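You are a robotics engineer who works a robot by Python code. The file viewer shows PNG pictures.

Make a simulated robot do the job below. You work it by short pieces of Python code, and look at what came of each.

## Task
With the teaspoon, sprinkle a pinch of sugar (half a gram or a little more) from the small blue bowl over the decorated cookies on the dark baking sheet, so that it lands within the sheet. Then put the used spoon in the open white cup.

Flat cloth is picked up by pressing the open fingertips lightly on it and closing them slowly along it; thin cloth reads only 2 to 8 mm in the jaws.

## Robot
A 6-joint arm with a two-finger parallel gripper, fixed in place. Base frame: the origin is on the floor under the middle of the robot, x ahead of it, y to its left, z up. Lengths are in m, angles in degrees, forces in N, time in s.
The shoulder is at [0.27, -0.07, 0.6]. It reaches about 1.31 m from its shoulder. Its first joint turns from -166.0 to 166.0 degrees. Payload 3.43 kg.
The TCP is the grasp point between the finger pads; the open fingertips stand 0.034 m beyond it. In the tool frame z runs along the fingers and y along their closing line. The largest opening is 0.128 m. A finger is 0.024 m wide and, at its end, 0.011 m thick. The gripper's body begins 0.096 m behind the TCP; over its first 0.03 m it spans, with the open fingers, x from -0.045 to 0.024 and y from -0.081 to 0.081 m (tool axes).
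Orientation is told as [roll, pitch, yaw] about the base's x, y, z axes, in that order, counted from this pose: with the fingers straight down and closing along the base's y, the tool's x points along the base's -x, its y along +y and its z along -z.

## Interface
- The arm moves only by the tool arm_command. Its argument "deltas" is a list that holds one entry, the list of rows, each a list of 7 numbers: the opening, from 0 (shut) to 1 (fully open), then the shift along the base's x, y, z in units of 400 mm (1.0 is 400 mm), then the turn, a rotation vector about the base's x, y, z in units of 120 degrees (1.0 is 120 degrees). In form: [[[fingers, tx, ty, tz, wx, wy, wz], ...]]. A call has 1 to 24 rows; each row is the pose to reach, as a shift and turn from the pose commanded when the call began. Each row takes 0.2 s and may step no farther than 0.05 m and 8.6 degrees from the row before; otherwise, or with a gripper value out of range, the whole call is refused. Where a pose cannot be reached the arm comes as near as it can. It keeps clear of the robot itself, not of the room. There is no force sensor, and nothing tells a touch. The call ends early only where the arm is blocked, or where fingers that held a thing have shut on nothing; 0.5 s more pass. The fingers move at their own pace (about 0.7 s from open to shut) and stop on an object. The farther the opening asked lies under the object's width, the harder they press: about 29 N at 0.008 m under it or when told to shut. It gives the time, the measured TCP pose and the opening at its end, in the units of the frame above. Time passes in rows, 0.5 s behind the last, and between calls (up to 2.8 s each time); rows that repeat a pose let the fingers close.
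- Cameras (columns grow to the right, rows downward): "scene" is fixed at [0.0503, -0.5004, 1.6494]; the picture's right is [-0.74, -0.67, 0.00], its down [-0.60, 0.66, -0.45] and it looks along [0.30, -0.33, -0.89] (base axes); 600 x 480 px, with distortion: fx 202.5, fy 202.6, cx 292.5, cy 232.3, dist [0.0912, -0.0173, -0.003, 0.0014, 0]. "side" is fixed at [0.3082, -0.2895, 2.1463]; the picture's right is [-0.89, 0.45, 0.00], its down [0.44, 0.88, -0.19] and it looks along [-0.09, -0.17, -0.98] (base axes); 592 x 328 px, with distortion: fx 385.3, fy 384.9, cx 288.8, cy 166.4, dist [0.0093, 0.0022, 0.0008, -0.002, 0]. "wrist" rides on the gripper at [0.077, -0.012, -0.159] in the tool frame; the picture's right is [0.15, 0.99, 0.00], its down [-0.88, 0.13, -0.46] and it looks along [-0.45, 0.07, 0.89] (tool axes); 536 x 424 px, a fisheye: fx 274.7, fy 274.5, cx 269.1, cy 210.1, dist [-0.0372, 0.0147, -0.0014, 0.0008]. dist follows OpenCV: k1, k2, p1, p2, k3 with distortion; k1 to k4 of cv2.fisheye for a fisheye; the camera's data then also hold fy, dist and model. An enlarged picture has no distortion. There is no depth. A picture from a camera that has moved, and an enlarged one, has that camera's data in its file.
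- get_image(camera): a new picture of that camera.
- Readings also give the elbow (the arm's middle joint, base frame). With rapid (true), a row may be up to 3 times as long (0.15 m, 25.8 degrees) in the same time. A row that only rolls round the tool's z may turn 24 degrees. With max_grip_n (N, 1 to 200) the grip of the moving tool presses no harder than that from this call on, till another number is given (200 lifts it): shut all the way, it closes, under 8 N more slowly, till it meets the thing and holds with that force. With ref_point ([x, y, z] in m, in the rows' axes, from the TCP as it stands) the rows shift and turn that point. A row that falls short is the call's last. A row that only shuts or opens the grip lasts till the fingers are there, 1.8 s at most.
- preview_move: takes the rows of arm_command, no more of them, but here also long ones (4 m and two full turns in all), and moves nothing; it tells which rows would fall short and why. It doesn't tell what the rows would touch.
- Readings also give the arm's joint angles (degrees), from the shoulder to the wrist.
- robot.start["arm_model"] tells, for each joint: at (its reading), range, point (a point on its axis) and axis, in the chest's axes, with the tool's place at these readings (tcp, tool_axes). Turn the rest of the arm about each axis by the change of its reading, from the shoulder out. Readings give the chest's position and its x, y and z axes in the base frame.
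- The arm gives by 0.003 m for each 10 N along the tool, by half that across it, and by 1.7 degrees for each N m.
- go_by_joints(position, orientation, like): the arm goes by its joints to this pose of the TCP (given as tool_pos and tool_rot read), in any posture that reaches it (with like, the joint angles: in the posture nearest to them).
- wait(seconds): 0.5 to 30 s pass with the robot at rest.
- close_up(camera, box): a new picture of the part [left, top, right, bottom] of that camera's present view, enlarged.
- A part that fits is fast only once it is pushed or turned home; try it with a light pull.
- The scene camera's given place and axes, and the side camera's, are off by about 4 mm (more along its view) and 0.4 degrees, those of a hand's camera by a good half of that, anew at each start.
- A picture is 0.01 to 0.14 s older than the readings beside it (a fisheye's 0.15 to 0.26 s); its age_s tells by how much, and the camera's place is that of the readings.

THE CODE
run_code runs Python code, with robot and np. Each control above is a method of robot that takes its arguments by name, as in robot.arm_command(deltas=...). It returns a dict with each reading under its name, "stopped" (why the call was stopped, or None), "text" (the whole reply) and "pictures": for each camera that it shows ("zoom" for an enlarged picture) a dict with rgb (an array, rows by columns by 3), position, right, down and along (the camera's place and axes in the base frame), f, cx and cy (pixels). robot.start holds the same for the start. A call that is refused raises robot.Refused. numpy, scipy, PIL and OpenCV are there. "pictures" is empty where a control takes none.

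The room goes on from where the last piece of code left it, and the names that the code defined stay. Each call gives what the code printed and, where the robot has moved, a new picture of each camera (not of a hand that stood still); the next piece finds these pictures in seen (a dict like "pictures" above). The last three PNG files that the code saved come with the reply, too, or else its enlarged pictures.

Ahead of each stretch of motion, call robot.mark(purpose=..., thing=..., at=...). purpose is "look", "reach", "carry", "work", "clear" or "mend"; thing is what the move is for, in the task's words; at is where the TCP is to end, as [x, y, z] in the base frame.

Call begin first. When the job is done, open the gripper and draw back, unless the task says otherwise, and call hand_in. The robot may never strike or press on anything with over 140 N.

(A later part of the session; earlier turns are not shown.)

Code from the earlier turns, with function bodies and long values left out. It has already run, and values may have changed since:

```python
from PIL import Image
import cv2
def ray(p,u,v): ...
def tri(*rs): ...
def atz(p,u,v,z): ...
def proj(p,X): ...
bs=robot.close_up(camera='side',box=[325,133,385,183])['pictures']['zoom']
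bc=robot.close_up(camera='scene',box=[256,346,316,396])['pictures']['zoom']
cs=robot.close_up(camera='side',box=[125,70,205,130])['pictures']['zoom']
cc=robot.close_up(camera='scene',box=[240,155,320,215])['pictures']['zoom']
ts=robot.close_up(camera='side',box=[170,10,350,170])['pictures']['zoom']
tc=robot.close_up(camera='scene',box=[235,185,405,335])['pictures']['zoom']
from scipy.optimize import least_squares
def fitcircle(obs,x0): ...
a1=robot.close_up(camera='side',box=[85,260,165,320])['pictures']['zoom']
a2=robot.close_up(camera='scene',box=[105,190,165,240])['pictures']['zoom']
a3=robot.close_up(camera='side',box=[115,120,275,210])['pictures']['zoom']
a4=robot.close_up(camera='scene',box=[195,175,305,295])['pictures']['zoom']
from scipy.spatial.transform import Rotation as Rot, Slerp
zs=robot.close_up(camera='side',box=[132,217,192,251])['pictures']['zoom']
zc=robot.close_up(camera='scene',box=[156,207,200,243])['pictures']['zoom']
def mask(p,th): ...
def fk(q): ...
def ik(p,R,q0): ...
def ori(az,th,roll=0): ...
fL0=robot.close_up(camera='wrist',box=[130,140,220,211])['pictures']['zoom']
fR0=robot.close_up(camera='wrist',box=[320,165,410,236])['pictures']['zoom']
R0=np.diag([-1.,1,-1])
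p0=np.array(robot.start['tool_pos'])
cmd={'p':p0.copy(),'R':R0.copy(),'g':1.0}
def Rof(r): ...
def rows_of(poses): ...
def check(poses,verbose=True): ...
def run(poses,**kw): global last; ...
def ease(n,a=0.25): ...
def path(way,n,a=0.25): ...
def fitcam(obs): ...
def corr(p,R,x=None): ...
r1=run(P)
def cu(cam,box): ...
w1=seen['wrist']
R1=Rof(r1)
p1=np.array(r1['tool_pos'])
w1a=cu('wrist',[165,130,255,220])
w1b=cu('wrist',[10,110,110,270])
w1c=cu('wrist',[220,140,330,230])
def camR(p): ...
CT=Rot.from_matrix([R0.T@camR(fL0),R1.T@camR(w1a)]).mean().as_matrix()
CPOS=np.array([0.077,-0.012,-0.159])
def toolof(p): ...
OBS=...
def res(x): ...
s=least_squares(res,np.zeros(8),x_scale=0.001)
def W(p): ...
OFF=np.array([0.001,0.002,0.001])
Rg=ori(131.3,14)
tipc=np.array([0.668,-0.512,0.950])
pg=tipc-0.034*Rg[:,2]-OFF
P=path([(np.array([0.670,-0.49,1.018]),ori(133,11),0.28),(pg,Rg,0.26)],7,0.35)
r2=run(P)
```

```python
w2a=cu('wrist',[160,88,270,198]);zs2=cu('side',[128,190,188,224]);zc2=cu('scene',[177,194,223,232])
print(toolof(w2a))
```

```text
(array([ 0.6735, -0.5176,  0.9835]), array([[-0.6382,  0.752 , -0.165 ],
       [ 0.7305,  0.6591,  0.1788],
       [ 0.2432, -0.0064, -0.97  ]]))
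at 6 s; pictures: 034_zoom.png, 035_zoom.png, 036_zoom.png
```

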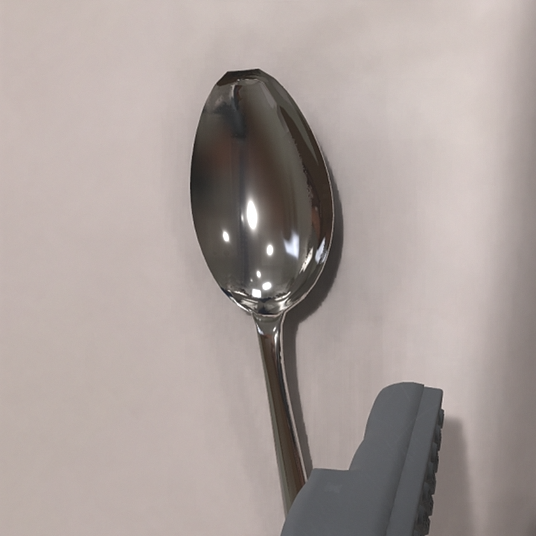

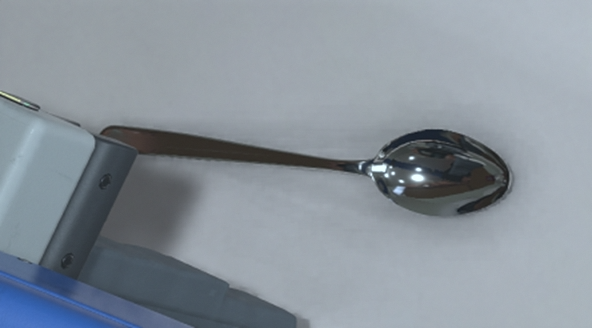

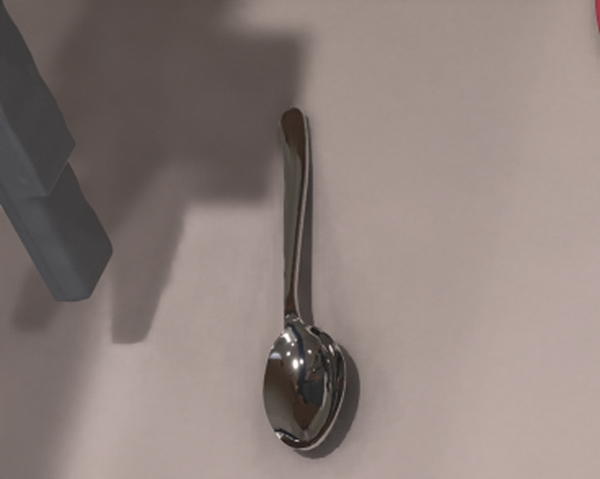

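```python
w2c=cu('wrist',[15,175,110,275]);w2d=cu('wrist',[400,180,470,250]);sc2=cu('scene',[135,165,225,240])
```

```text
at 6 s; pictures: 037_zoom.png, 038_zoom.png, 039_zoom.png
```

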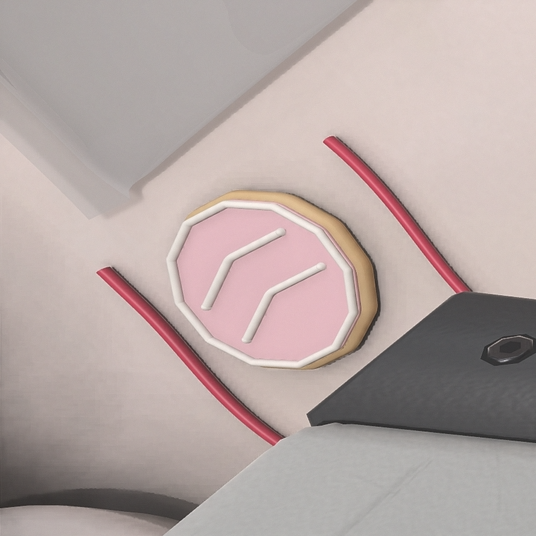

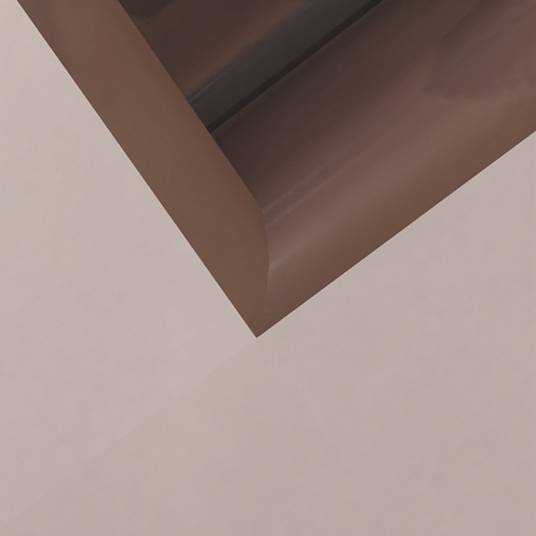

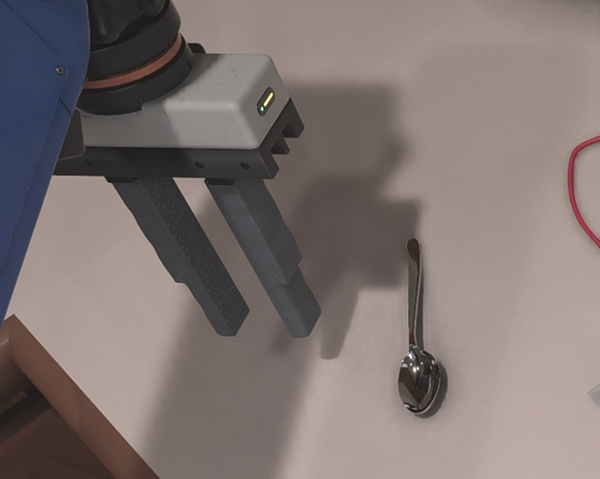

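```python
print('tip s+c',tri(ray(zs2,513,180),ray(zc2,292,446)))
print('tip all',tri(ray(W(w2a),242,70),ray(zs2,513,180),ray(zc2,292,446)))
print('neck s+c',tri(ray(zs2,364,167),ray(zc2,292,316)))
print('neck all',tri(ray(W(w2a),270,325),ray(zs2,364,167),ray(zc2,292,316)))
print('end',atz(zc2,294,107,0.9256))
print('rib2 ww',tri(ray(W(w1b),300,307),ray(W(w2c),328,139)))
print('rib1 ww',tri(ray(W(w1b),153,361),ray(W(w2c),103,269)))
print('corner',tri(ray(W(w2d),256.5,337.5),ray(a1,267.5,147.5),ray(a2,279,227.5)))
print('corner w+c',tri(ray(W(w2d),256.5,337.5),ray(a2,279,227.5)))
pt,Rt=toolof(w2a)
pts=[pt+Rt@np.array([x,y,0.034]) for y in (-0.0277,-0.018,0.018,0.0277) for x in (0.012,-0.012)]
sc3=cu('scene',[155,196,191,225])
uv=proj(sc3,pts);print(uv)
im=sc3['rgb'].copy()
im=np.clip(im*1.6,0,255).astype(np.uint8)
for u,v in uv: cv2.circle(im,(int(round(u)),int(round(v))),2,(255,0,0),-1)
Image.fromarray(im).save('o.png')
```

```text
tip s+c (array([ 0.5622, -0.532 ,  0.9436]), array([0.0003, 0.0003]))
tip all (array([ 0.5724, -0.5246,  0.9265]), array([0.0197, 0.0128, 0.008 ]))
neck s+c (array([ 0.6058, -0.5599,  0.936 ]), array([0.0006, 0.0006]))
neck all (array([ 0.6125, -0.5526,  0.9239]), array([0.0182, 0.01  , 0.009 ]))
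end [ 0.681  -0.6114  0.9256]
rib2 ww (array([ 0.5252, -0.6851,  0.919 ]), array([0.0007, 0.0007]))
rib1 ww (array([ 0.5041, -0.7779,  0.92  ]), array([0.001, 0.001]))
corner (array([ 0.8287, -0.4027,  0.9178]), array([0.0021, 0.0024, 0.002 ]))
corner w+c (array([ 0.8303, -0.4033,  0.9172]), array([0.0017, 0.0017]))
[[463.7071 363.4346]
 [499.0536 293.2919]
 [423.4762 363.021 ]
 [459.5845 292.8968]
 [274.2732 361.4872]
 [313.2049 291.4313]
 [234.1002 361.0742]
 [273.7917 291.0367]]
at 6 s; pictures: o.png
```

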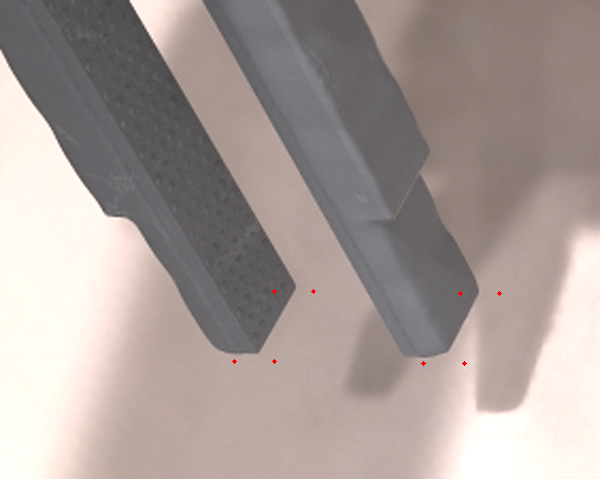

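```python
print([ (k,v['age_s']) for k,v in seen.items()], w2a['age_s'],zs2['age_s'],zc2['age_s'])
print(atz(W(w2a),242,70,0.934),atz(zs2,513,180,0.938),atz(zc2,292,446,0.938))
r=robot.wait(seconds=0.8);print(r['text'])
w2a=cu('wrist',[120,80,270,230]);zs2=cu('side',[128,184,188,224]);zc2=cu('scene',[177,190,229,232])
```

```text
[('scene', 0.076), ('wrist', 0.223), ('side', 0.073)] 0.223 0.073 0.076
[ 0.5805 -0.5055  0.934 ] [ 0.5635 -0.5333  0.938 ] [ 0.5662 -0.532   0.938 ]
clock: 6.6
tool_pos: [0.6743, -0.5185, 0.9845]
tool_rot: [-0.3, 14.1, -48.7]
finger_gap: 0.0334
joint angles: [48.0, 13.6, 0.0, 71.6, 0.0, 108.6, 0.7]
elbow: [0.3886, -0.2005, 1.1483]
chest position: [0.2703, -0.0013, 0.599]
chest axes: [[1.0, 0.0, -0.0016], [0.0, 1.0, 0.002], [0.0016, -0.002, 1.0]]
at 7 s; pictures: scene, wrist, side, 042_zoom.png, 043_zoom.png, 044_zoom.png
```

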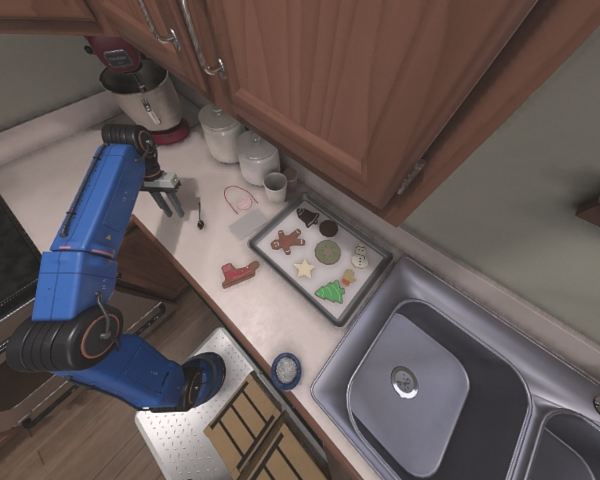

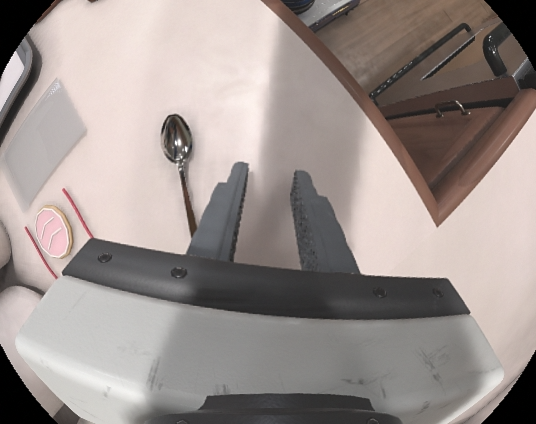

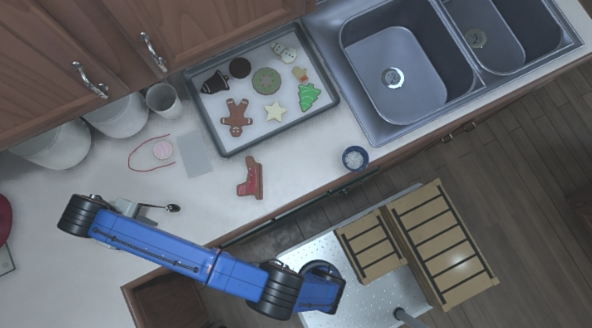

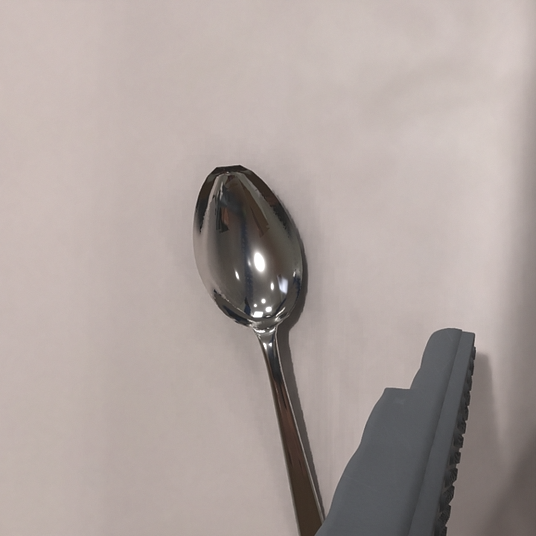

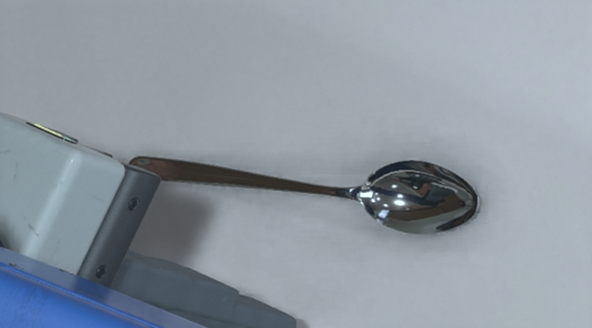

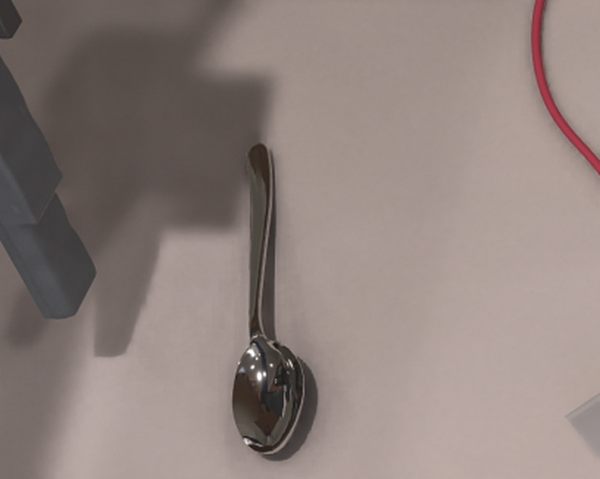

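```python
print('tip s+c',tri(ray(zs2,480,205),ray(zc2,258,452)))
print('tip all',tri(ray(W(w2a),227,166),ray(zs2,480,205),ray(zc2,258,452)))
print('neck all',tri(ray(W(w2a),266,334),ray(zs2,353,193),ray(zc2,256,333)))
print('end',atz(zc2,261,142,0.9256),atz(zs2,128,163,0.9256))
for z in (0.917,0.920):
    print(atz(W(w2a),227,166,z+0.016),atz(W(w2a),266,334,z+0.014),atz(W(w2a),309,510,z+0.005))
print(toolof(w2a))
w2e=cu('wrist',[30,65,110,165])
w2c=cu('wrist',[15,175,110,275])
im=Image.fromarray(w1['rgb']).crop((310,215,400,275)).resize((900,600),Image.BICUBIC);im.save('o.png')
Image.fromarray(w2e['rgb']).save('o2.png');Image.fromarray(w2c['rgb']).save('o3.png')
```

```text
tip s+c (array([ 0.5634, -0.5314,  0.9411]), array([0.0004, 0.0004]))
tip all (array([ 0.5688, -0.5342,  0.9309]), array([0.0035, 0.0031, 0.0031]))
neck all (array([ 0.6085, -0.56  ,  0.9322]), array([0.0011, 0.0014, 0.0006]))
end [ 0.6811 -0.6117  0.9256] [ 0.6821 -0.6105  0.9256]
[ 0.5713 -0.5369  0.933 ] [ 0.6092 -0.5611  0.931 ] [ 0.6547 -0.5919  0.922 ]
[ 0.5723 -0.5364  0.936 ] [ 0.6096 -0.5603  0.934 ] [ 0.6545 -0.5907  0.925 ]
(array([ 0.6737, -0.5175,  0.9835]), array([[-0.6384,  0.7519, -0.1649],
       [ 0.7303,  0.6593,  0.1787],
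       [ 0.243 , -0.0063, -0.97  ]]))
at 7 s; pictures: o.png, o2.png, o3.png
```

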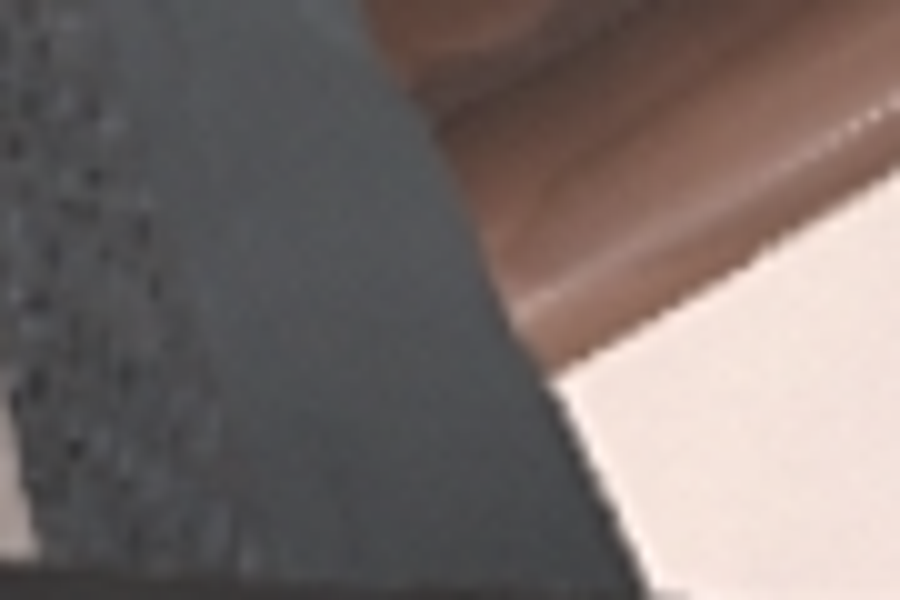

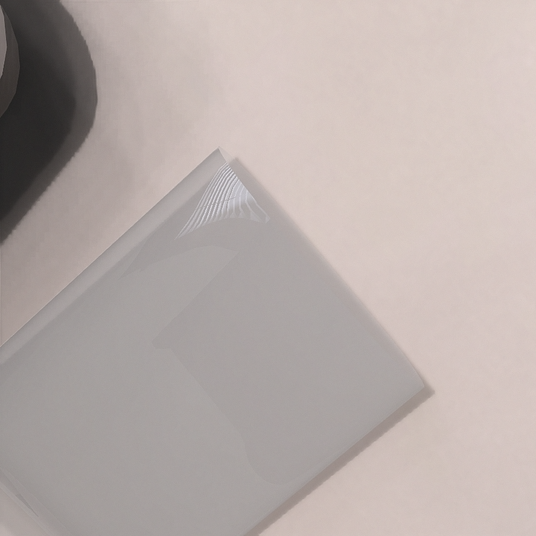

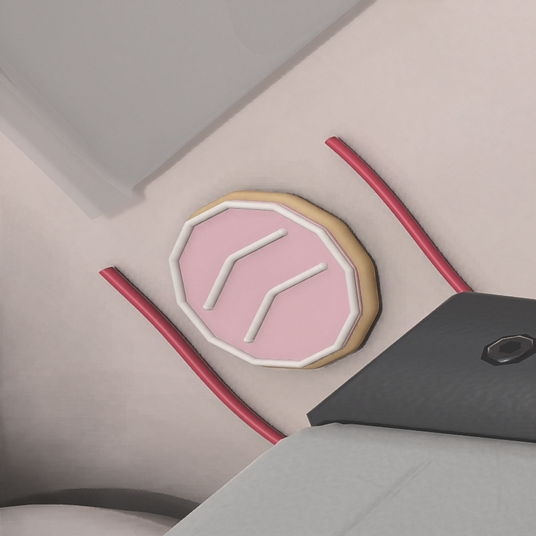

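```python
az=146.0;h=np.array([np.cos(np.radians(az)),np.sin(np.radians(az)),0])
neck=np.array([0.6092,-0.5608,0])
G=neck-h*(0.089-0.046);print(G)
OFF=np.array([0.0013,0.0025,0.0015])
Rg=ori(az,7)
tipc=G+[0,0,0.938]
pg=tipc-0.034*Rg[:,2]-OFF
P=path([(cmd['p']*0.25+pg*0.75+[0,0,0.009],ori(az-3.5,8.7),0.26),(pg,Rg,0.26)],6,0.35)
check(P)
robot.mark(purpose='reach',thing='teaspoon',at=[float(pg[0]),float(pg[1]),0.953])
r3=run(P)
w3=seen['wrist']
w3a=cu('wrist',[225,65,335,175]);w3b=cu('wrist',[215,145,325,255]);sc3=cu('scene',[177,190,229,232])
```

```text
[ 0.6448 -0.5848  0.    ]
[ 0.671 -0.525  0.982] step 0.005 1.1 [ 49.  14.  72.  -0. 108.  -1.] wr [ 0.71 -0.57  1.23] el [ 0.39 -0.21  1.14] g 0.26
[ 0.666 -0.538  0.982] step 0.014 3.2 [ 49.  14.  71.  -1. 107.  -5.] wr [ 0.7  -0.58  1.23] el [ 0.39 -0.21  1.14] g 0.26
[ 0.659 -0.556  0.982] step 0.019 4.3 [ 51.  14.  71.  -2. 105. -10.] wr [ 0.69 -0.59  1.23] el [ 0.39 -0.21  1.14] g 0.26
[ 0.653 -0.574  0.982] step 0.019 4.1 [ 52.  15.  70.  -2. 103. -15.] wr [ 0.68 -0.6   1.23] el [ 0.39 -0.22  1.14] g 0.26
[ 0.648 -0.586  0.974] step 0.015 2.7 [ 53.  15.  71.  -2. 101. -18.] wr [ 0.67 -0.6   1.22] el [ 0.38 -0.22  1.14] g 0.26
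[ 0.647 -0.59   0.97 ] step 0.006 0.9 [ 53.  15.  72.  -2. 100. -19.] wr [ 0.67 -0.61  1.22] el [ 0.38 -0.22  1.14] g 0.26
every row is in reach
clock: 8.1
tool_pos: [0.6477, -0.5884, 0.9719]
tool_rot: [0.0, 7.2, -34.1]
finger_gap: 0.0334
joint angles: [53.0, 14.3, 0.0, 71.6, -2.3, 100.8, -19.2]
elbow: [0.3833, -0.2175, 1.1412]
joints allow a turn about the tool's z of: [190.0, -150.0]
chest position: [0.2703, -0.0014, 0.599]
chest axes: [[1.0, 0.0, -0.0015], [0.0, 1.0, 0.0022], [0.0015, -0.0022, 1.0]]
stopped None err [0.0007 0.0013 0.0017] [ 0.112   0.1657 -0.1   ]
at 8 s; pictures: scene, wrist, side, 050_zoom.png, 051_zoom.png, 052_zoom.png
```

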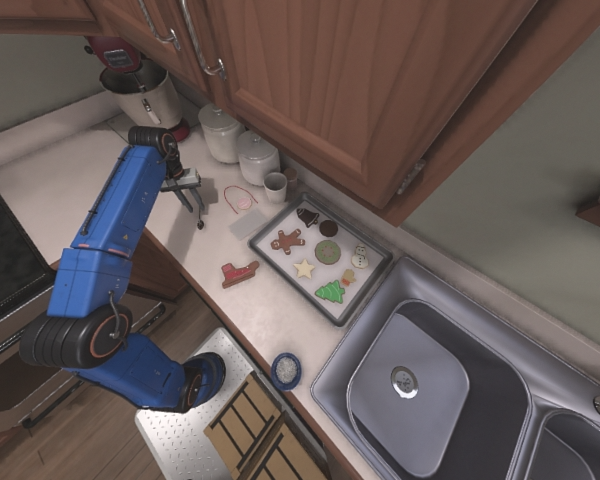

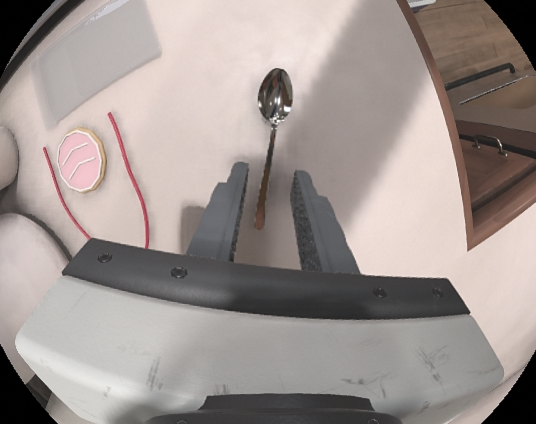

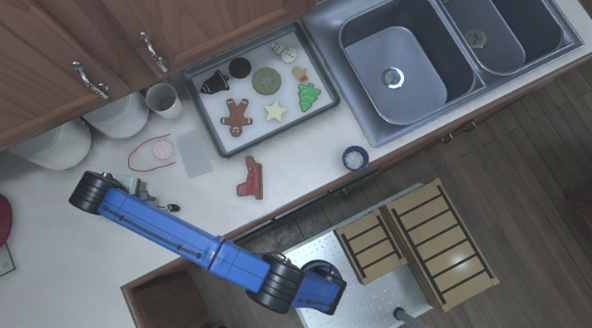

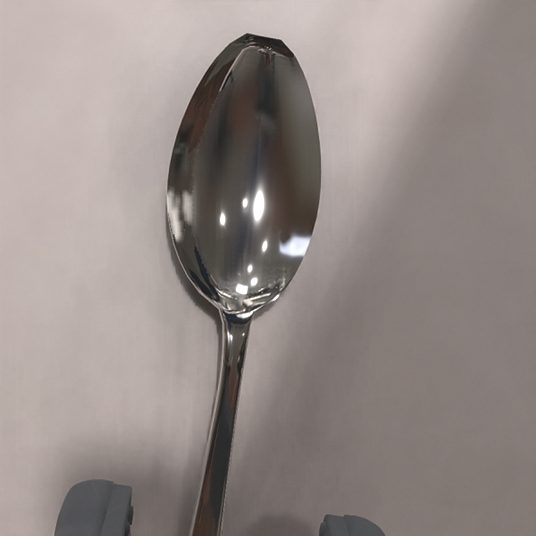

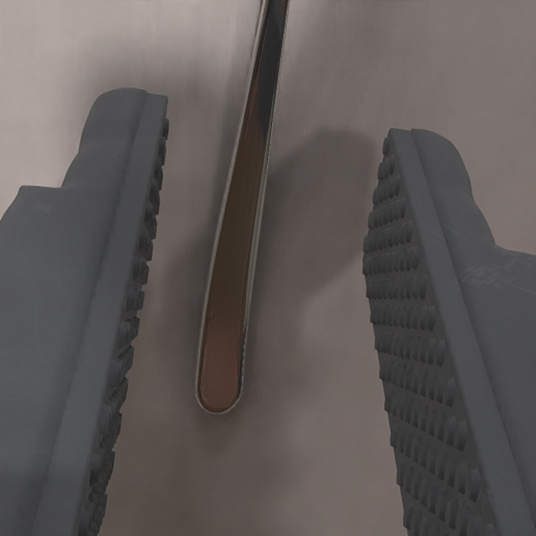

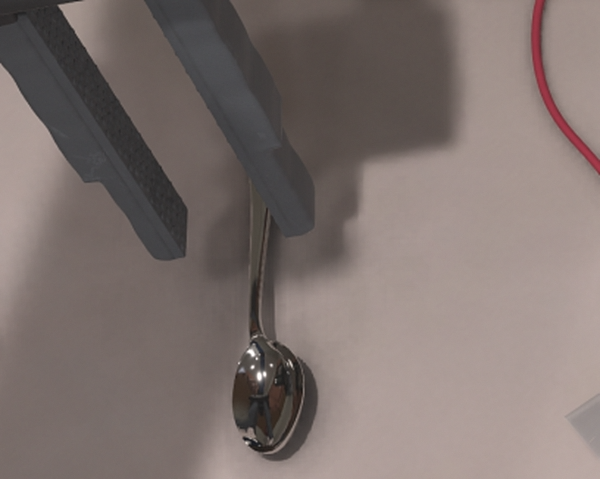

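```python
pt,Rt=toolof(w3a);print(pt,pt-cmd['p'])
A=[pt+Rt@np.array([x,0.0167+0.0016,0.034]) for x in (0.012,-0.012)]
uv=proj(sc3,A);print(uv,A)
duv=(np.array([(185.5,255.5),(187,207)])-uv).mean(0);print(duv)
def sh(p,duv): q=dict(p);q['cx']=p['cx']+duv[0];q['cy']=p['cy']+duv[1];return q
zcc=sh(zc2,duv)
for n,a,b in [('end',ray(W(w3b),217,414),ray(zcc,261,142)),('neck',ray(W(w3a),236,322),ray(zcc,256,333)),('tip',ray(W(w3a),264,36),ray(zcc,254,448))]:
    X,e=tri(a,b);print(n,X,e,'tool',Rt.T@(X-pt))
for n,a,b in [('tipL',(247,33),(216,167)),('tipR',(281,39),(239,165)),('neck',(236,322),(266,334))]:
    X,e=tri(ray(W(w3a),*a),ray(W(w2a),*b));print(n,X,e,'tool',Rt.T@(X-pt))
w3c=cu('wrist',[35,100,135,200])
```

```text
[ 0.6489 -0.588   0.9713] [0.0019 0.0016 0.0011]
[[196.0506 256.832 ]
 [197.6663 207.2298]] [array([ 0.6458, -0.5638,  0.9391]), array([ 0.6655, -0.5772,  0.9361])]
[-10.6084  -0.7809]
end [ 0.6877 -0.6163  0.9144] [0.0004 0.0004] tool [-0.0547 -0.0017  0.0504]
neck [ 0.6089 -0.5636  0.9285] [0.0011 0.0011] tool [ 0.0411 -0.0021  0.0483]
tip [ 0.5704 -0.5374  0.9288] [0.0036 0.0036] tool [ 0.0874 -0.002   0.0538]
tipL [ 0.5663 -0.5419  0.9204] [0.0008 0.0008] tool [ 0.0872 -0.0081  0.0623]
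tipR [ 0.5695 -0.5368  0.919 ] [0.0008 0.0008] tool [ 0.0872 -0.0021  0.0637]
neck [ 0.6085 -0.5641  0.9217] [0.0008 0.0008] tool [ 0.0403 -0.0029  0.0551]
at 8 s; pictures: 054_zoom.png
```

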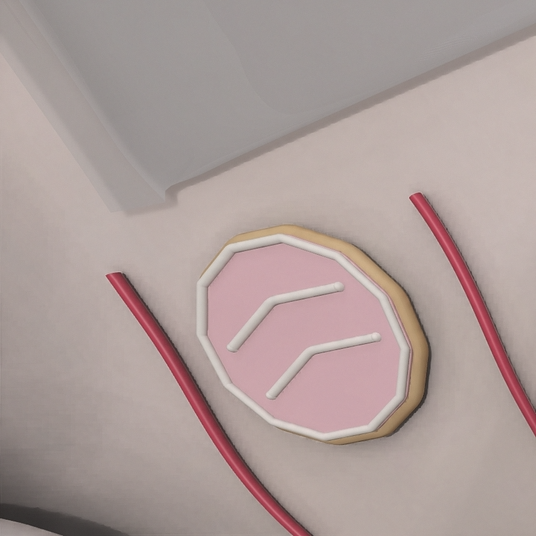

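```python
views={0:(fL0,robot.start),1:(w1a,r1),2:(w2a,r2),3:(w3a,r3)}
PT={'rib2':[(1,w1b,300,307),(2,w2c,330,139),(3,w3c,416,195),('s',a3,224,154),('c',a4,249,154)],
'rib1':[(1,w1b,153,361),(2,w2c,105,269),(3,w3c,114,274),('s',a3,204,52),('c',a4,328,111),('c',cc,133,374)],
'ic1':[(1,w1b,268,359),(2,w2c,283,232),(3,w3c,339,287),('s',a3,177,85),('c',cc,48,340)],
'ic2':[(1,w1b,292,382),(2,w2c,323,266),(3,w3c,376,337),('s',a3,196,125),('c',cc,67,357)],
'ic3':[(1,w1b,220,393),(2,w2c,208,306),(3,w3c,232,347),('s',a3,160,92)],
'ic4':[(1,w1b,246,415),(2,w2c,248,339),(3,w3c,271,394),('s',a3,179,133),('c',cc,16,399)],
'corner':[(2,w2d,256.5,337.5),('s',a1,267.5,147.5),('c',a2,279,227.5)],
'bag2':[(1,w1b,217,40),(2,w2e,219,148),('s',a3,361,181),('c',a4,254,262)],
'tipL':[(3,w3a,247,33),(2,w2a,216,167)],'tipR':[(3,w3a,281,39),(2,w2a,239,165)],
'neck':[(3,w3a,236,322),(2,w2a,266,334),('s',zs2,353,193),('c',zc2,256,333)],
'end':[(3,w3b,217,414),('c',zc2,261,142),('s',zs2,128,163)],
'p1':[('s',cs,438,44),('c',cc,485,351)],'p4':[('s',a3,411,119),('c',a4,323,280)],
'd1':[('s',a3,494,178),('c',a4,286,368.5)],'d2':[('s',a3,494,226),('c',a4,240,386)],
'p2':[('s',ts,365,43),('c',tc,505,232)],'p3':[('s',ts,444,188),('c',tc,357,429)]}
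w3d=cu('wrist',[440,215,505,280])
FO=[(0,0,fL0,(0.012,-0.064),(358,183)),(0,0,fL0,(-0.012,-0.064),(358,334)),(0,0,fR0,(0.012,0.064),(189,163)),(0,0,fR0,(-0.012,0.064),(144,301)),
 (1,1,w1c,(0.012,-0.0228),(102,163)),(1,1,w1c,(0.012,0.0228),(406,207)),(3,3,w3b,(0.012,-0.0167),(167,96)),(3,3,w3b,(0.012,0.0167),(389,128)),
 ('c',3,sc3,(0.012,0.0167),(185.5,255.5)),('c',3,sc3,(-0.012,0.0167),(187,207))]
def BA():
    names=list(PT);vs=list(views);nv=len(vs)
    def unpack(x): return x[:6],x[6:12],x[12:18],x[18],{v:x[19+6*i:25+6*i] for i,v in enumerate(vs)},x[19+6*nv:].reshape(-1,3)
    def tp(v,d):
        p,R=toolof(views[v][0]);return p+d[:3],Rot.from_rotvec(d[3:]).as_matrix()@R
    def cam(k,p,m,s,c,D):
        if k in('s','c'): return corr(p,np.eye(3),s if k=='s' else c)
        P,R=tp(k,D[k]);q=dict(p);q['position']=P+R@CPOS;C=R@CT;q['right'],q['down'],q['along']=C.T
        return corr(q,R,m)
    def res(x):
        m,s,c,dl,D,X=unpack(x);r=[]
        for n,P in zip(names,X):
            for k,p,u,v in PT[n]: r+=list((proj(cam(k,p,m,s,c,D),P)[0]-(u,v))/(3 if n in('neck',) else 1.3))
        for k,v,p,Y,uv in FO:
            P,R=tp(v,D[v]);r+=list((proj(cam(k,p,m,s,c,D),P+R@np.array([Y[0],Y[1]+np.sign(Y[1])*dl,0.034]))[0]-uv)/1.3)
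        for v in vs:
            P,R=tp(v,D[v]);r+=list(D[v][:3]/0.0009)+list(D[v][3:]/0.0025)+list((P-views[v][1]['tool_pos'])/0.0009)+list(Rot.from_matrix(R@Rof(views[v][1]).T).as_rotvec()/0.0025)
        return np.r_[r,m[:3]/0.002,m[3:]/0.004,s[:3]/0.004,s[3:]/0.006,c[:3]/0.004,c[3:]/0.006,(dl-0.0005)/0.001]
    X0=[tri(*[ray(p,u,v) for k,p,u,v in PT[n]])[0] for n in names]
    so=least_squares(res,np.r_[np.zeros(19+6*nv),np.ravel(X0)],x_scale=0.001,loss='soft_l1',f_scale=2)
    m,s,c,dl,D,X=unpack(so.x);sd=unpack(np.sqrt(np.diag(np.linalg.inv(so.jac.T@so.jac))))
    print('cost',so.cost,len(so.fun),m,s,c,dl,sep='\n')
    for v in vs: print(v,tp(v,D[v])[0],D[v])
    for n,P,e in zip(names,X,sd[5]): print(n,P,e)
    return m,s,c,D,dict(zip(names,X))
ba=BA()
```

```text
cost
571.8081330062862
207
[-0.0019  0.0003 -0.0016  0.001  -0.0038  0.0026]
[-0.0017 -0.0017  0.0022 -0.0003 -0.0021 -0.0014]
[-0.0006  0.0001  0.0018 -0.0078  0.004   0.0046]
0.0011245091266201643
0 [ 0.6619 -0.113   0.9269] [-0.0006 -0.0008 -0.     -0.0006 -0.001   0.0002]
1 [ 0.6629 -0.3977  1.0419] [ 0.0003 -0.0003  0.001   0.0004  0.0009 -0.0007]
2 [ 0.6739 -0.5187  0.9835] [ 0.0003 -0.0012  0.0001  0.0004 -0.0009  0.0011]
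3 [ 0.6485 -0.5877  0.9717] [-0.0004  0.0003  0.0004  0.0011  0.      0.    ]
rib2 [ 0.525  -0.6878  0.9164] [0.0007 0.001  0.0015]
rib1 [ 0.5034 -0.7821  0.9169] [0.0008 0.0011 0.0014]
ic1 [ 0.5311 -0.7368  0.9063] [0.0008 0.0012 0.0016]
ic2 [ 0.5488 -0.734   0.9085] [0.0011 0.0027 0.003 ]
ic3 [ 0.5379 -0.7587  0.9252] [0.001  0.0023 0.0023]
ic4 [ 0.557  -0.7456  0.9359] [0.0007 0.0012 0.0014]
corner [ 0.8317 -0.4041  0.9121] [0.0015 0.0009 0.0021]
bag2 [ 0.4247 -0.6094  0.9192] [0.0009 0.0008 0.0014]
tipL [ 0.5671 -0.5423  0.9223] [0.0007 0.0006 0.0021]
tipR [ 0.5703 -0.5372  0.9208] [0.0006 0.0005 0.0022]
neck [ 0.609  -0.5637  0.9274] [0.0006 0.0007 0.0018]
end [ 0.6864 -0.6159  0.9162] [0.0009 0.0007 0.0017]
p1 [ 0.3598 -0.9286  0.9232] [0.0016 0.0027 0.0044]
p4 [ 0.3609 -0.641   0.9181] [0.0016 0.0017 0.0051]
d1 [ 0.3172 -0.5563  0.9281] [0.0015 0.0014 0.005 ]
d2 [ 0.3357 -0.5175  0.928 ] [0.0015 0.0013 0.0047]
p2 [-0.0267 -0.923   0.9349] [0.0038 0.0097 0.0169]
p3 [-0.0272 -0.6386  0.9299] [0.0033 0.0038 0.0154]
at 8 s; pictures: 055_zoom.png
```

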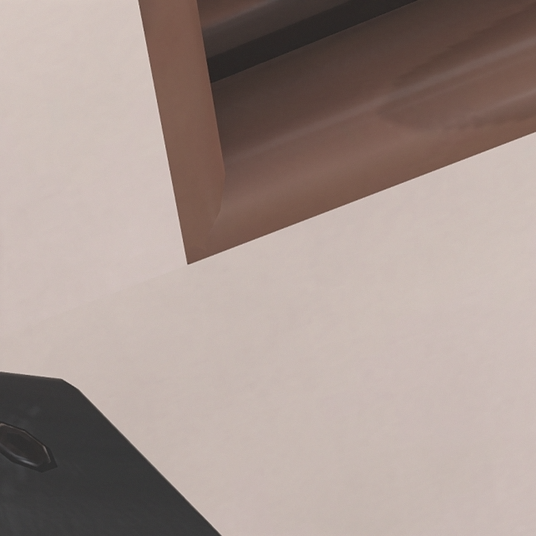

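```python
PT['ic1']=PT['ic1'][:3]+[('s',a3,196,125),('c',cc,16,399)]
PT['ic2']=PT['ic2'][:3]+[('s',a3,179,133)]
PT['ic3']=PT['ic3'][:3]+[('s',a3,177,85),('c',cc,67,357)]
PT['ic4']=PT['ic4'][:3]+[('s',a3,160,92),('c',cc,48,340)]
PT['corner'].append((3,w3d,188,264.5))
ba=BA()
```

```text
cost
27.488103735185426
209
[-0.0019  0.0001 -0.0016  0.0003 -0.0036  0.0024]
[-0.0011 -0.0018  0.0023 -0.0002 -0.0018 -0.0003]
[-0.0009  0.0015  0.0021 -0.0103  0.0041  0.0055]
0.0011164917468183013
0 [ 0.6619 -0.113   0.9269] [-0.0006 -0.0008 -0.     -0.0006 -0.001   0.0002]
1 [ 0.6629 -0.3978  1.0418] [ 0.0003 -0.0004  0.001   0.0001  0.0009 -0.0005]
2 [ 0.6739 -0.5189  0.9834] [ 0.0002 -0.0013 -0.0001  0.0008 -0.0006  0.0007]
3 [ 0.6486 -0.5875  0.9718] [-0.0004  0.0006  0.0005  0.0013 -0.0005  0.0003]
rib2 [ 0.5252 -0.6874  0.9167] [0.0007 0.001  0.0014]
rib1 [ 0.5036 -0.7819  0.9168] [0.0008 0.0011 0.0014]
ic1 [ 0.5367 -0.7221  0.9208] [0.0007 0.001  0.0013]
ic2 [ 0.5532 -0.7212  0.922 ] [0.0007 0.0013 0.0017]
ic3 [ 0.5366 -0.762   0.9218] [0.0007 0.0011 0.0014]
ic4 [ 0.5529 -0.762   0.9219] [0.0007 0.0011 0.0014]
corner [ 0.8331 -0.4037  0.9102] [0.0012 0.0008 0.0016]
bag2 [ 0.4249 -0.6093  0.9193] [0.0009 0.0008 0.0014]
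tipL [ 0.5674 -0.5421  0.9232] [0.0006 0.0006 0.002 ]
tipR [ 0.5705 -0.5371  0.9217] [0.0006 0.0006 0.002 ]
neck [ 0.6091 -0.5635  0.9277] [0.0006 0.0007 0.0017]
end [ 0.6869 -0.6157  0.9158] [0.0009 0.0007 0.0016]
p1 [ 0.3605 -0.9292  0.923 ] [0.0015 0.0025 0.0041]
p4 [ 0.3615 -0.6414  0.9167] [0.0016 0.0017 0.005 ]
d1 [ 0.3177 -0.5566  0.9265] [0.0015 0.0014 0.0049]
d2 [ 0.3361 -0.5176  0.9264] [0.0015 0.0013 0.0047]
p2 [-0.0269 -0.9254  0.9324] [0.0037 0.0095 0.0165]
p3 [-0.0279 -0.6401  0.9258] [0.0032 0.0038 0.0152]
at 8 s; pictures: none, as the robot has not moved
```

```python
CAMX=ba[0]
def Sd(p): return corr(p,np.eye(3),ba[1])
def Sc(p): return corr(p,np.eye(3),ba[2])
pg=cmd['p']+[0,0,-0.0225]-0.006*h-0.002*Rg[:,1]
robot.mark(purpose='reach',thing='teaspoon',at=[float(x) for x in pg])
r4=run(path([(pg,Rg,0.17)],4,0.4))
w4b=cu('wrist',[225,145,315,245]);sc4=cu('scene',[182,198,222,230])
print(toolof(w4b)[0]-cmd['p'])
```

```text
clock: 9.2
tool_pos: [0.6501, -0.5941, 0.9486]
tool_rot: [0.0, 7.3, -34.1]
finger_gap: 0.0236
joint angles: [53.0, 14.6, 0.0, 73.7, -2.4, 98.4, -19.1]
elbow: [0.3835, -0.219, 1.1419]
joints allow a turn about the tool's z of: [190.0, -150.0]
chest position: [0.2703, -0.0014, 0.599]
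chest axes: [[1.0, 0.0, -0.0015], [0.0, 1.0, 0.0022], [0.0015, -0.0022, 1.0]]
stopped None err [-0.0007  0.0006  0.0009] [ 0.168   0.2486 -0.1   ]
[0.0003 0.0022 0.0013]
at 9 s; pictures: scene, wrist, side, 057_zoom.png, 058_zoom.png
```

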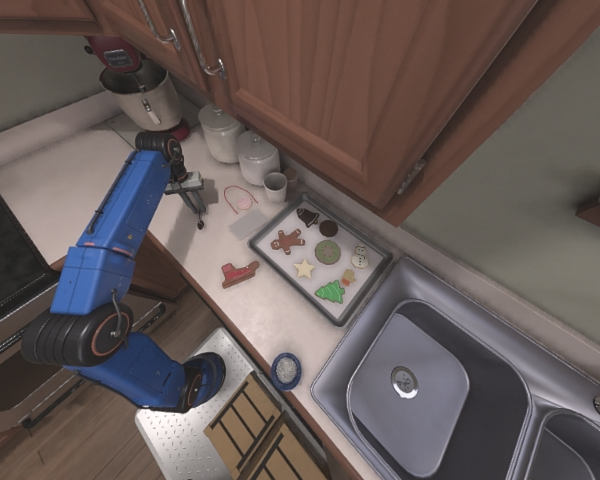

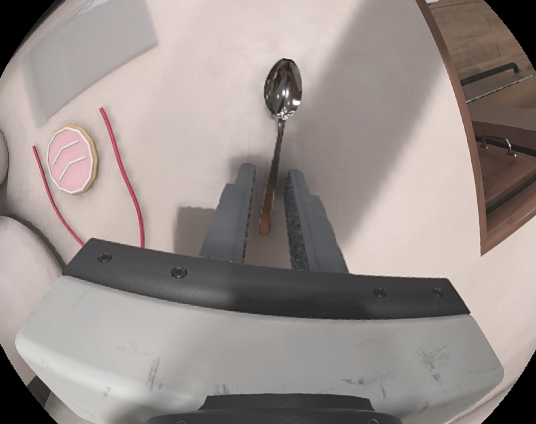

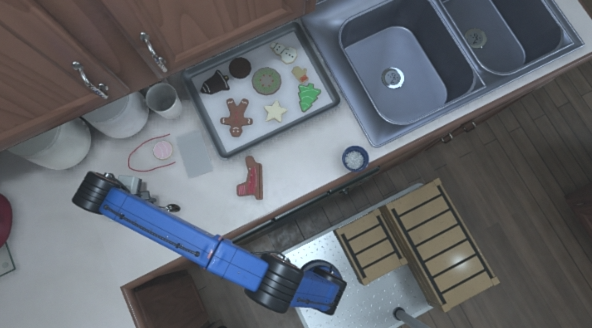

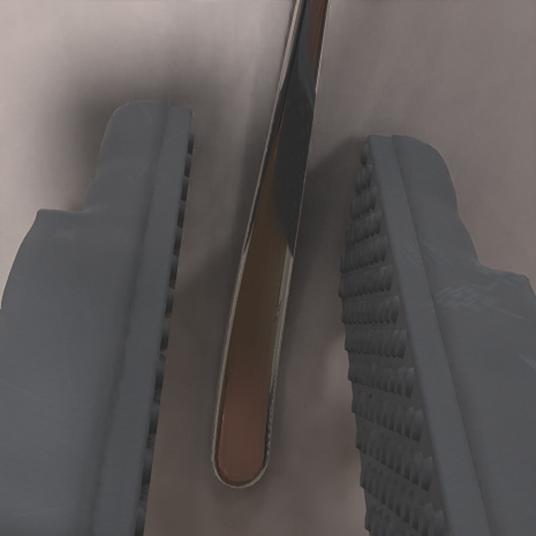

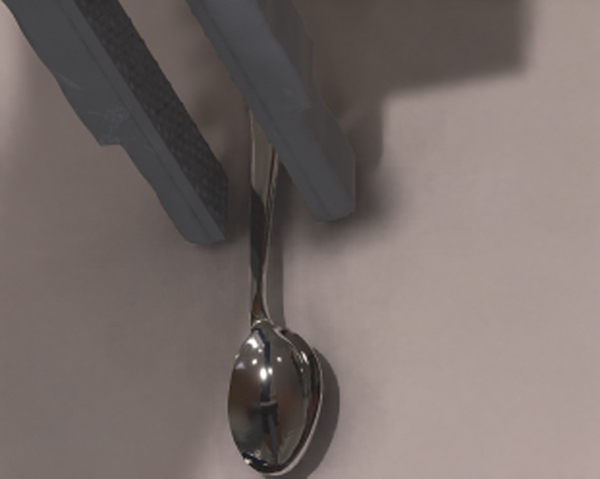

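```python
pt,Rt=toolof(w4b)
A=[pt+Rt@np.array([x,0.0118+0.0011,0.034]) for x in (0.012,-0.012)]
uv=proj(Sc(sc4),A);print(uv,proj(W(w4b),A))
c4=sh(Sc(sc4),(np.array([(226,238),(228,177)])-uv).mean(0))
def plane(p,a,b):
    o,d1=ray(p,*a);d2=ray(p,*b)[1];n=np.cross(d1,d2);return o,n/np.linalg.norm(n)
o,nn=plane(W(w4b),(296,110),(262,290))
for uv in [(263,170),(261,200),(259,240),(259,290)]:
    oo,d=ray(c4,*uv);X=oo+d*((o-oo)@nn)/(d@nn);print(Rt.T@(X-pt),X)
def enh(p,name,g=0.7,k=1.3):
    Image.fromarray(np.clip(255*k*(p['rgb']/255.)**g,0,255).astype(np.uint8)).save(name)
z=cu('scene',[190,204,212,221]);a=z['rgb'].astype(float);Image.fromarray(np.clip((a-40)*2.6,0,255).astype(np.uint8)).save('o.png')
```

```text
[[227.1892 241.861 ]
 [228.9841 178.3143]] [[371.2343 133.5867]
 [342.4789 285.6979]]
[-0.0063  0.0009  0.0284] [ 0.6537 -0.5932  0.9201]
[0.0053 0.0011 0.0281] [ 0.6444 -0.5866  0.9219]
[0.02   0.0015 0.0282] [ 0.6325 -0.5781  0.9237]
[0.0363 0.0021 0.0303] [ 0.6192 -0.5684  0.9237]
at 9 s; pictures: o.png
```

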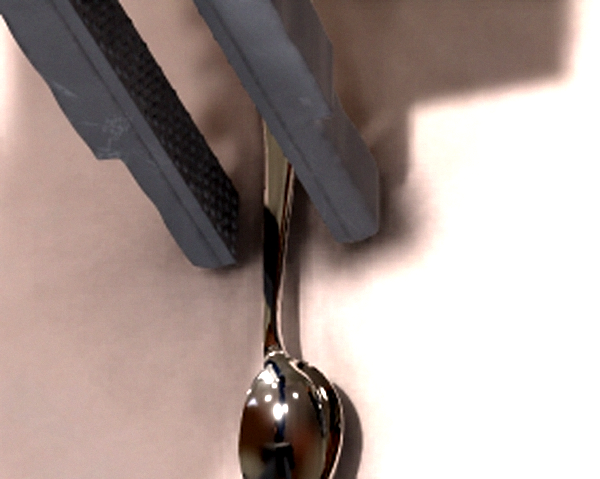

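```python
r5=run([(cmd['p'],cmd['R'],0.0)])
w5a=cu('wrist',[230,50,330,150]);w5b=cu('wrist',[225,145,315,245]);sc5=cu('scene',[182,198,224,232])
```

```text
clock: 10.0
tool_pos: [0.6501, -0.594, 0.9486]
tool_rot: [-0.2, 6.9, -34.1]
finger_gap: 0.0067
joint angles: [53.0, 14.4, 0.0, 73.9, -2.3, 98.0, -19.1]
elbow: [0.3814, -0.2209, 1.1435]
joints allow a turn about the tool's z of: [190.0, -150.0]
chest position: [0.2703, -0.0014, 0.599]
chest axes: [[1.0, 0.0, -0.0015], [0.0, 1.0, 0.0022], [0.0015, -0.0022, 1.0]]
stopped None err [-0.0007  0.0007  0.0009] [-0.2205  0.0283 -0.0758]
at 10 s; pictures: scene, wrist, side, 062_zoom.png, 063_zoom.png, 064_zoom.png
```

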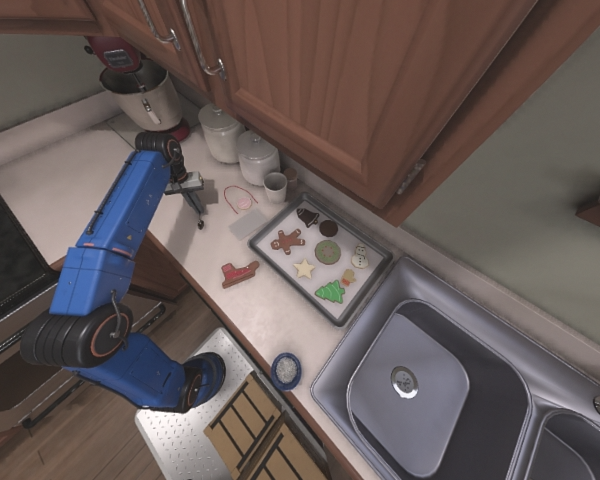

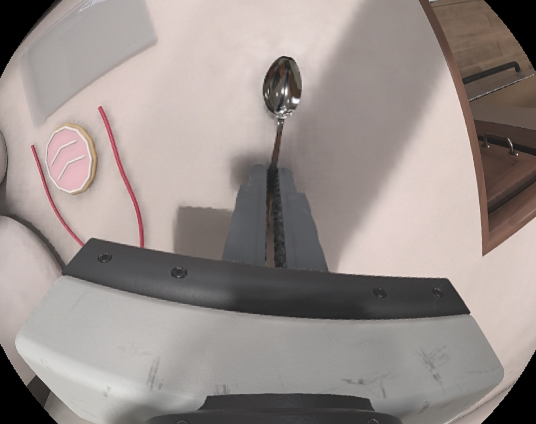

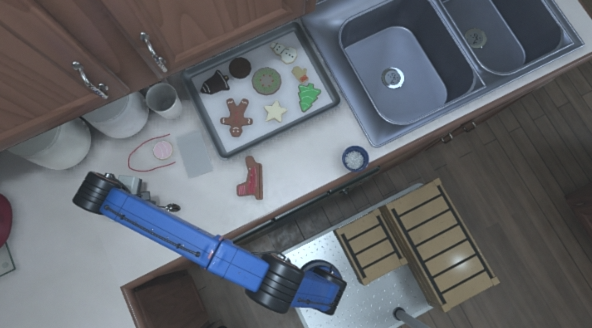

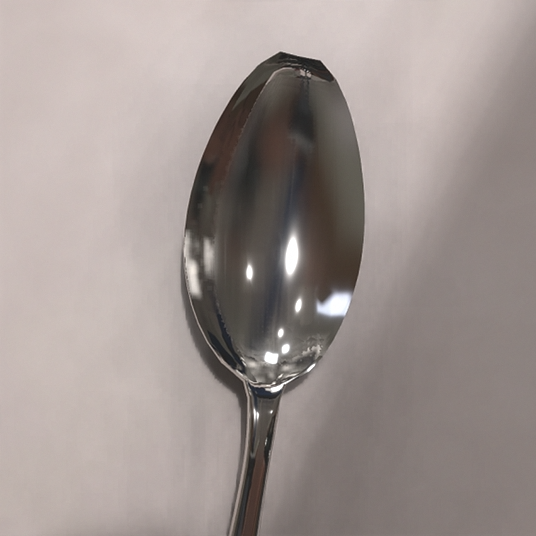

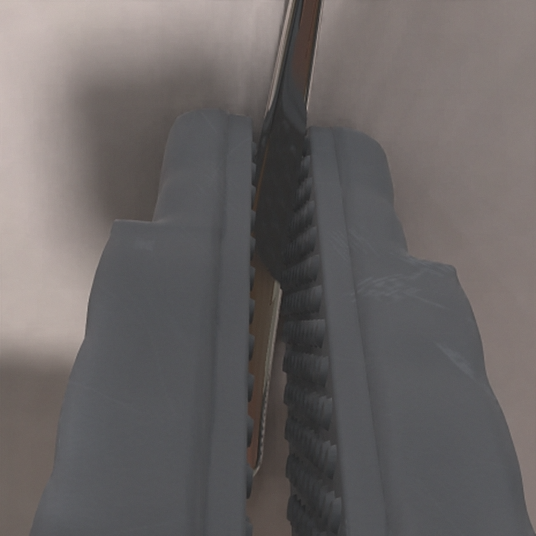

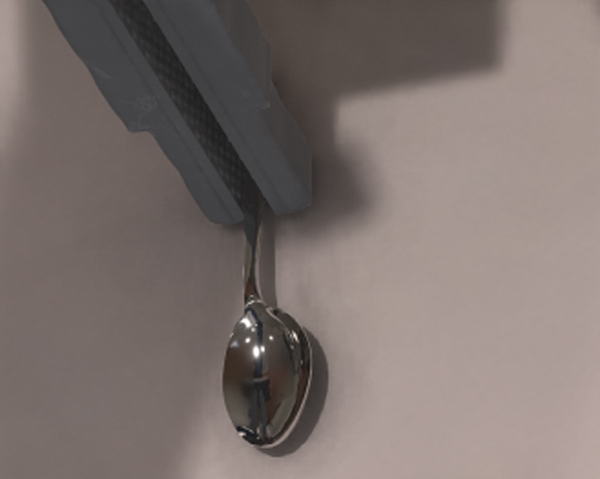

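```python
pt,Rt=toolof(w5a)
A=[pt+Rt@np.array([0.012,0.00335+0.0011,0.034])]
uv=proj(Sc(sc5),A);print(uv,proj(W(w5b),A))
c5=sh(Sc(sc5),(np.array([(243,221)])-uv).mean(0))
for n,a,b in [('tip',(300,55),(250,441)),('neck',(264,395),(252,299))]:
    X,e=tri(ray(W(w5a),*a),ray(c5,*b));print(n,Rt.T@(X-pt),X,e)
z=cu('scene',[193,219,208,231]);enh(z,'o.png')
print(z['f'],z['cx'],z['cy'])
print('bowl rim',fitcircle([(Sd(bs),[(210,167),(299,81),(388,170),(299,255)]),(Sc(bc),[(149,258),(300,66),(453,240),(300,430)])],[0.05,-0.45,0.97,0.045]))
print('sugar',fitcircle([(Sd(bs),[(231,177),(292,118),(353,177),(292,238)]),(Sc(bc),[(199,240),(303,113),(406,232),(303,357)])],[0.05,-0.45,0.97,0.045]))
print('cup rim',fitcircle([(Sd(cs),[(192,155),(275,70),(359,145),(275,230),(215,98),(335,92),(338,200),(213,208)]),(Sc(cc),[(175,212),(262,143),(355,210),(265,283),(200,164),(325,162),(330,258),(200,262)])],[0.5,-0.9,1.03,0.045]))
```

```text
[[244.5189 218.6105]] [[312.5154 125.2799]]
tip [ 0.0947 -0.0006  0.0335] [ 0.5713 -0.538   0.9272] [0.0017 0.0017]
neck [ 0.0486 -0.0005  0.0277] [ 0.6097 -0.5641  0.9274] [0.0006 0.0006]
3366.8 1804.4 356.7
bowl rim (array([ 0.003 , -0.4315,  0.9523,  0.0431]), array([-0.0004, -0.    ,  0.0004,  0.0002, -0.0001,  0.0004, -0.0002,
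       -0.0003]))
sugar (array([ 0.0027, -0.4312,  0.9292,  0.0302]), array([-0.0005,  0.    ,  0.0004,  0.0003,  0.0001,  0.0003,  0.0001,
       -0.0007]))
cup rim (array([ 0.4646, -0.8611,  1.02  ,  0.0476]), array([-0.0004,  0.0011, -0.0003, -0.0003,  0.0007, -0.0002, -0.0002,
       -0.0001,  0.0001, -0.0003,  0.0003,  0.0007,  0.0008, -0.0015,
       -0.0003,  0.    ]))
at 10 s; pictures: o.png
```

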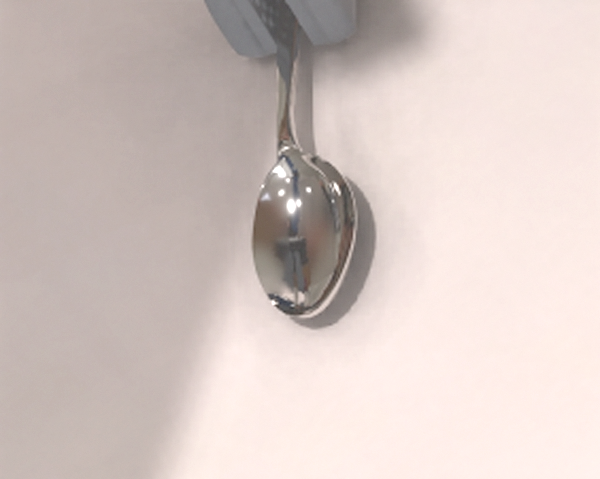

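```python
zsc=z
rimw=[(280,52),(320,60),(338,82),(353,121),(362,165),(365,210),(362,255),(352,300),(335,340),(313,370),(243,380),(218,358),(197,325),(186,285),(183,240),(189,195),(203,150),(226,103),(256,66)]
def ontool(p,uv,f):
    P,R=toolof(p);o,d=ray(W(p),*uv);o=R.T@(o-P);d=R.T@d;zz=0.034
    for i in range(6):
        X=o+d*(zz-o[2])/d[2];zz=f(X[0],X[1])
    return X
rimc=[(266,298),(256,272),(252,240),(254,210),(262,180),(273,160),(290,312),(312,308),(334,286),(348,255),(353,222),(347,192),(332,168)]
k=zsc['f']/sc5['f'];cz=sh(Sc(zsc),k*(np.array([243,221])-uv[0]))
from scipy.interpolate import splprep,splev
def pd(poly,q):
    a=poly;b=np.roll(poly,-1,0);t=np.clip(((q-a)*(b-a)).sum(1)/((b-a)**2).sum(1),0,1);D=np.linalg.norm(a+t[:,None]*(b-a)-q,axis=1)
    return D.min()*(1 if cv2.pointPolygonTest(poly.astype(np.float32),(float(q[0]),float(q[1])),False)>0 else -1)
def model(x): return np.array([ontool(w5a,u,lambda X,Y:x[0]+x[1]*(X-0.072)+x[2]*Y) for u in rimw])
def res(x):
    poly=proj(cz,pt+model(x)@Rt.T)+x[3:5]
    return [pd(poly,np.array(q,float)) for q in rimc]+list(x[3:5]/2)
s=least_squares(res,[0.033,0.1,0,0,0],x_scale=[0.001,0.02,0.02,1,1]);print(s.x,s.fun);RIM=model(s.x);print(RIM)
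im=np.clip(255*1.3*(zsc['rgb']/255.)**0.7,0,255).astype(np.uint8)
im=cv2.resize(im[120:340,220:400],None,fx=4,fy=4,interpolation=cv2.INTER_CUBIC)
for u,v in proj(cz,pt+RIM@Rt.T)+s.x[3:5]: cv2.circle(im,(int((u-220+.5)*4),int((v-120+.5)*4)),3,(255,0,0),-1)
Image.fromarray(im).save('o.png')
```

```text
[ 0.0327  0.2083  0.2816  5.2151 -0.3353] [-3.3465 -0.3364  2.9107  3.3994  2.2994 -5.0457  1.9889  1.7782 -0.2466
 -2.513  -1.9848  1.6008  5.0564  2.6075 -0.1676]
[[ 0.0943 -0.0049  0.0359]
 [ 0.0943  0.001   0.0376]
 [ 0.0921  0.0042  0.038 ]
 [ 0.0876  0.0073  0.038 ]
 [ 0.0821  0.0097  0.0375]
 [ 0.0763  0.0113  0.0367]
 [ 0.0702  0.012   0.0357]
 [ 0.0638  0.0116  0.0342]
 [ 0.0579  0.0099  0.0325]
 [ 0.0532  0.0072  0.0308]
 [ 0.0507 -0.0036  0.0272]
 [ 0.0533 -0.0078  0.0266]
 [ 0.0575 -0.0116  0.0264]
 [ 0.0627 -0.014   0.0268]
 [ 0.0685 -0.0153  0.0276]
 [ 0.0744 -0.0152  0.0289]
 [ 0.0804 -0.014   0.0305]
 [ 0.0868 -0.0116  0.0325]
 [ 0.092  -0.0081  0.0346]]
at 10 s; pictures: o.png
```

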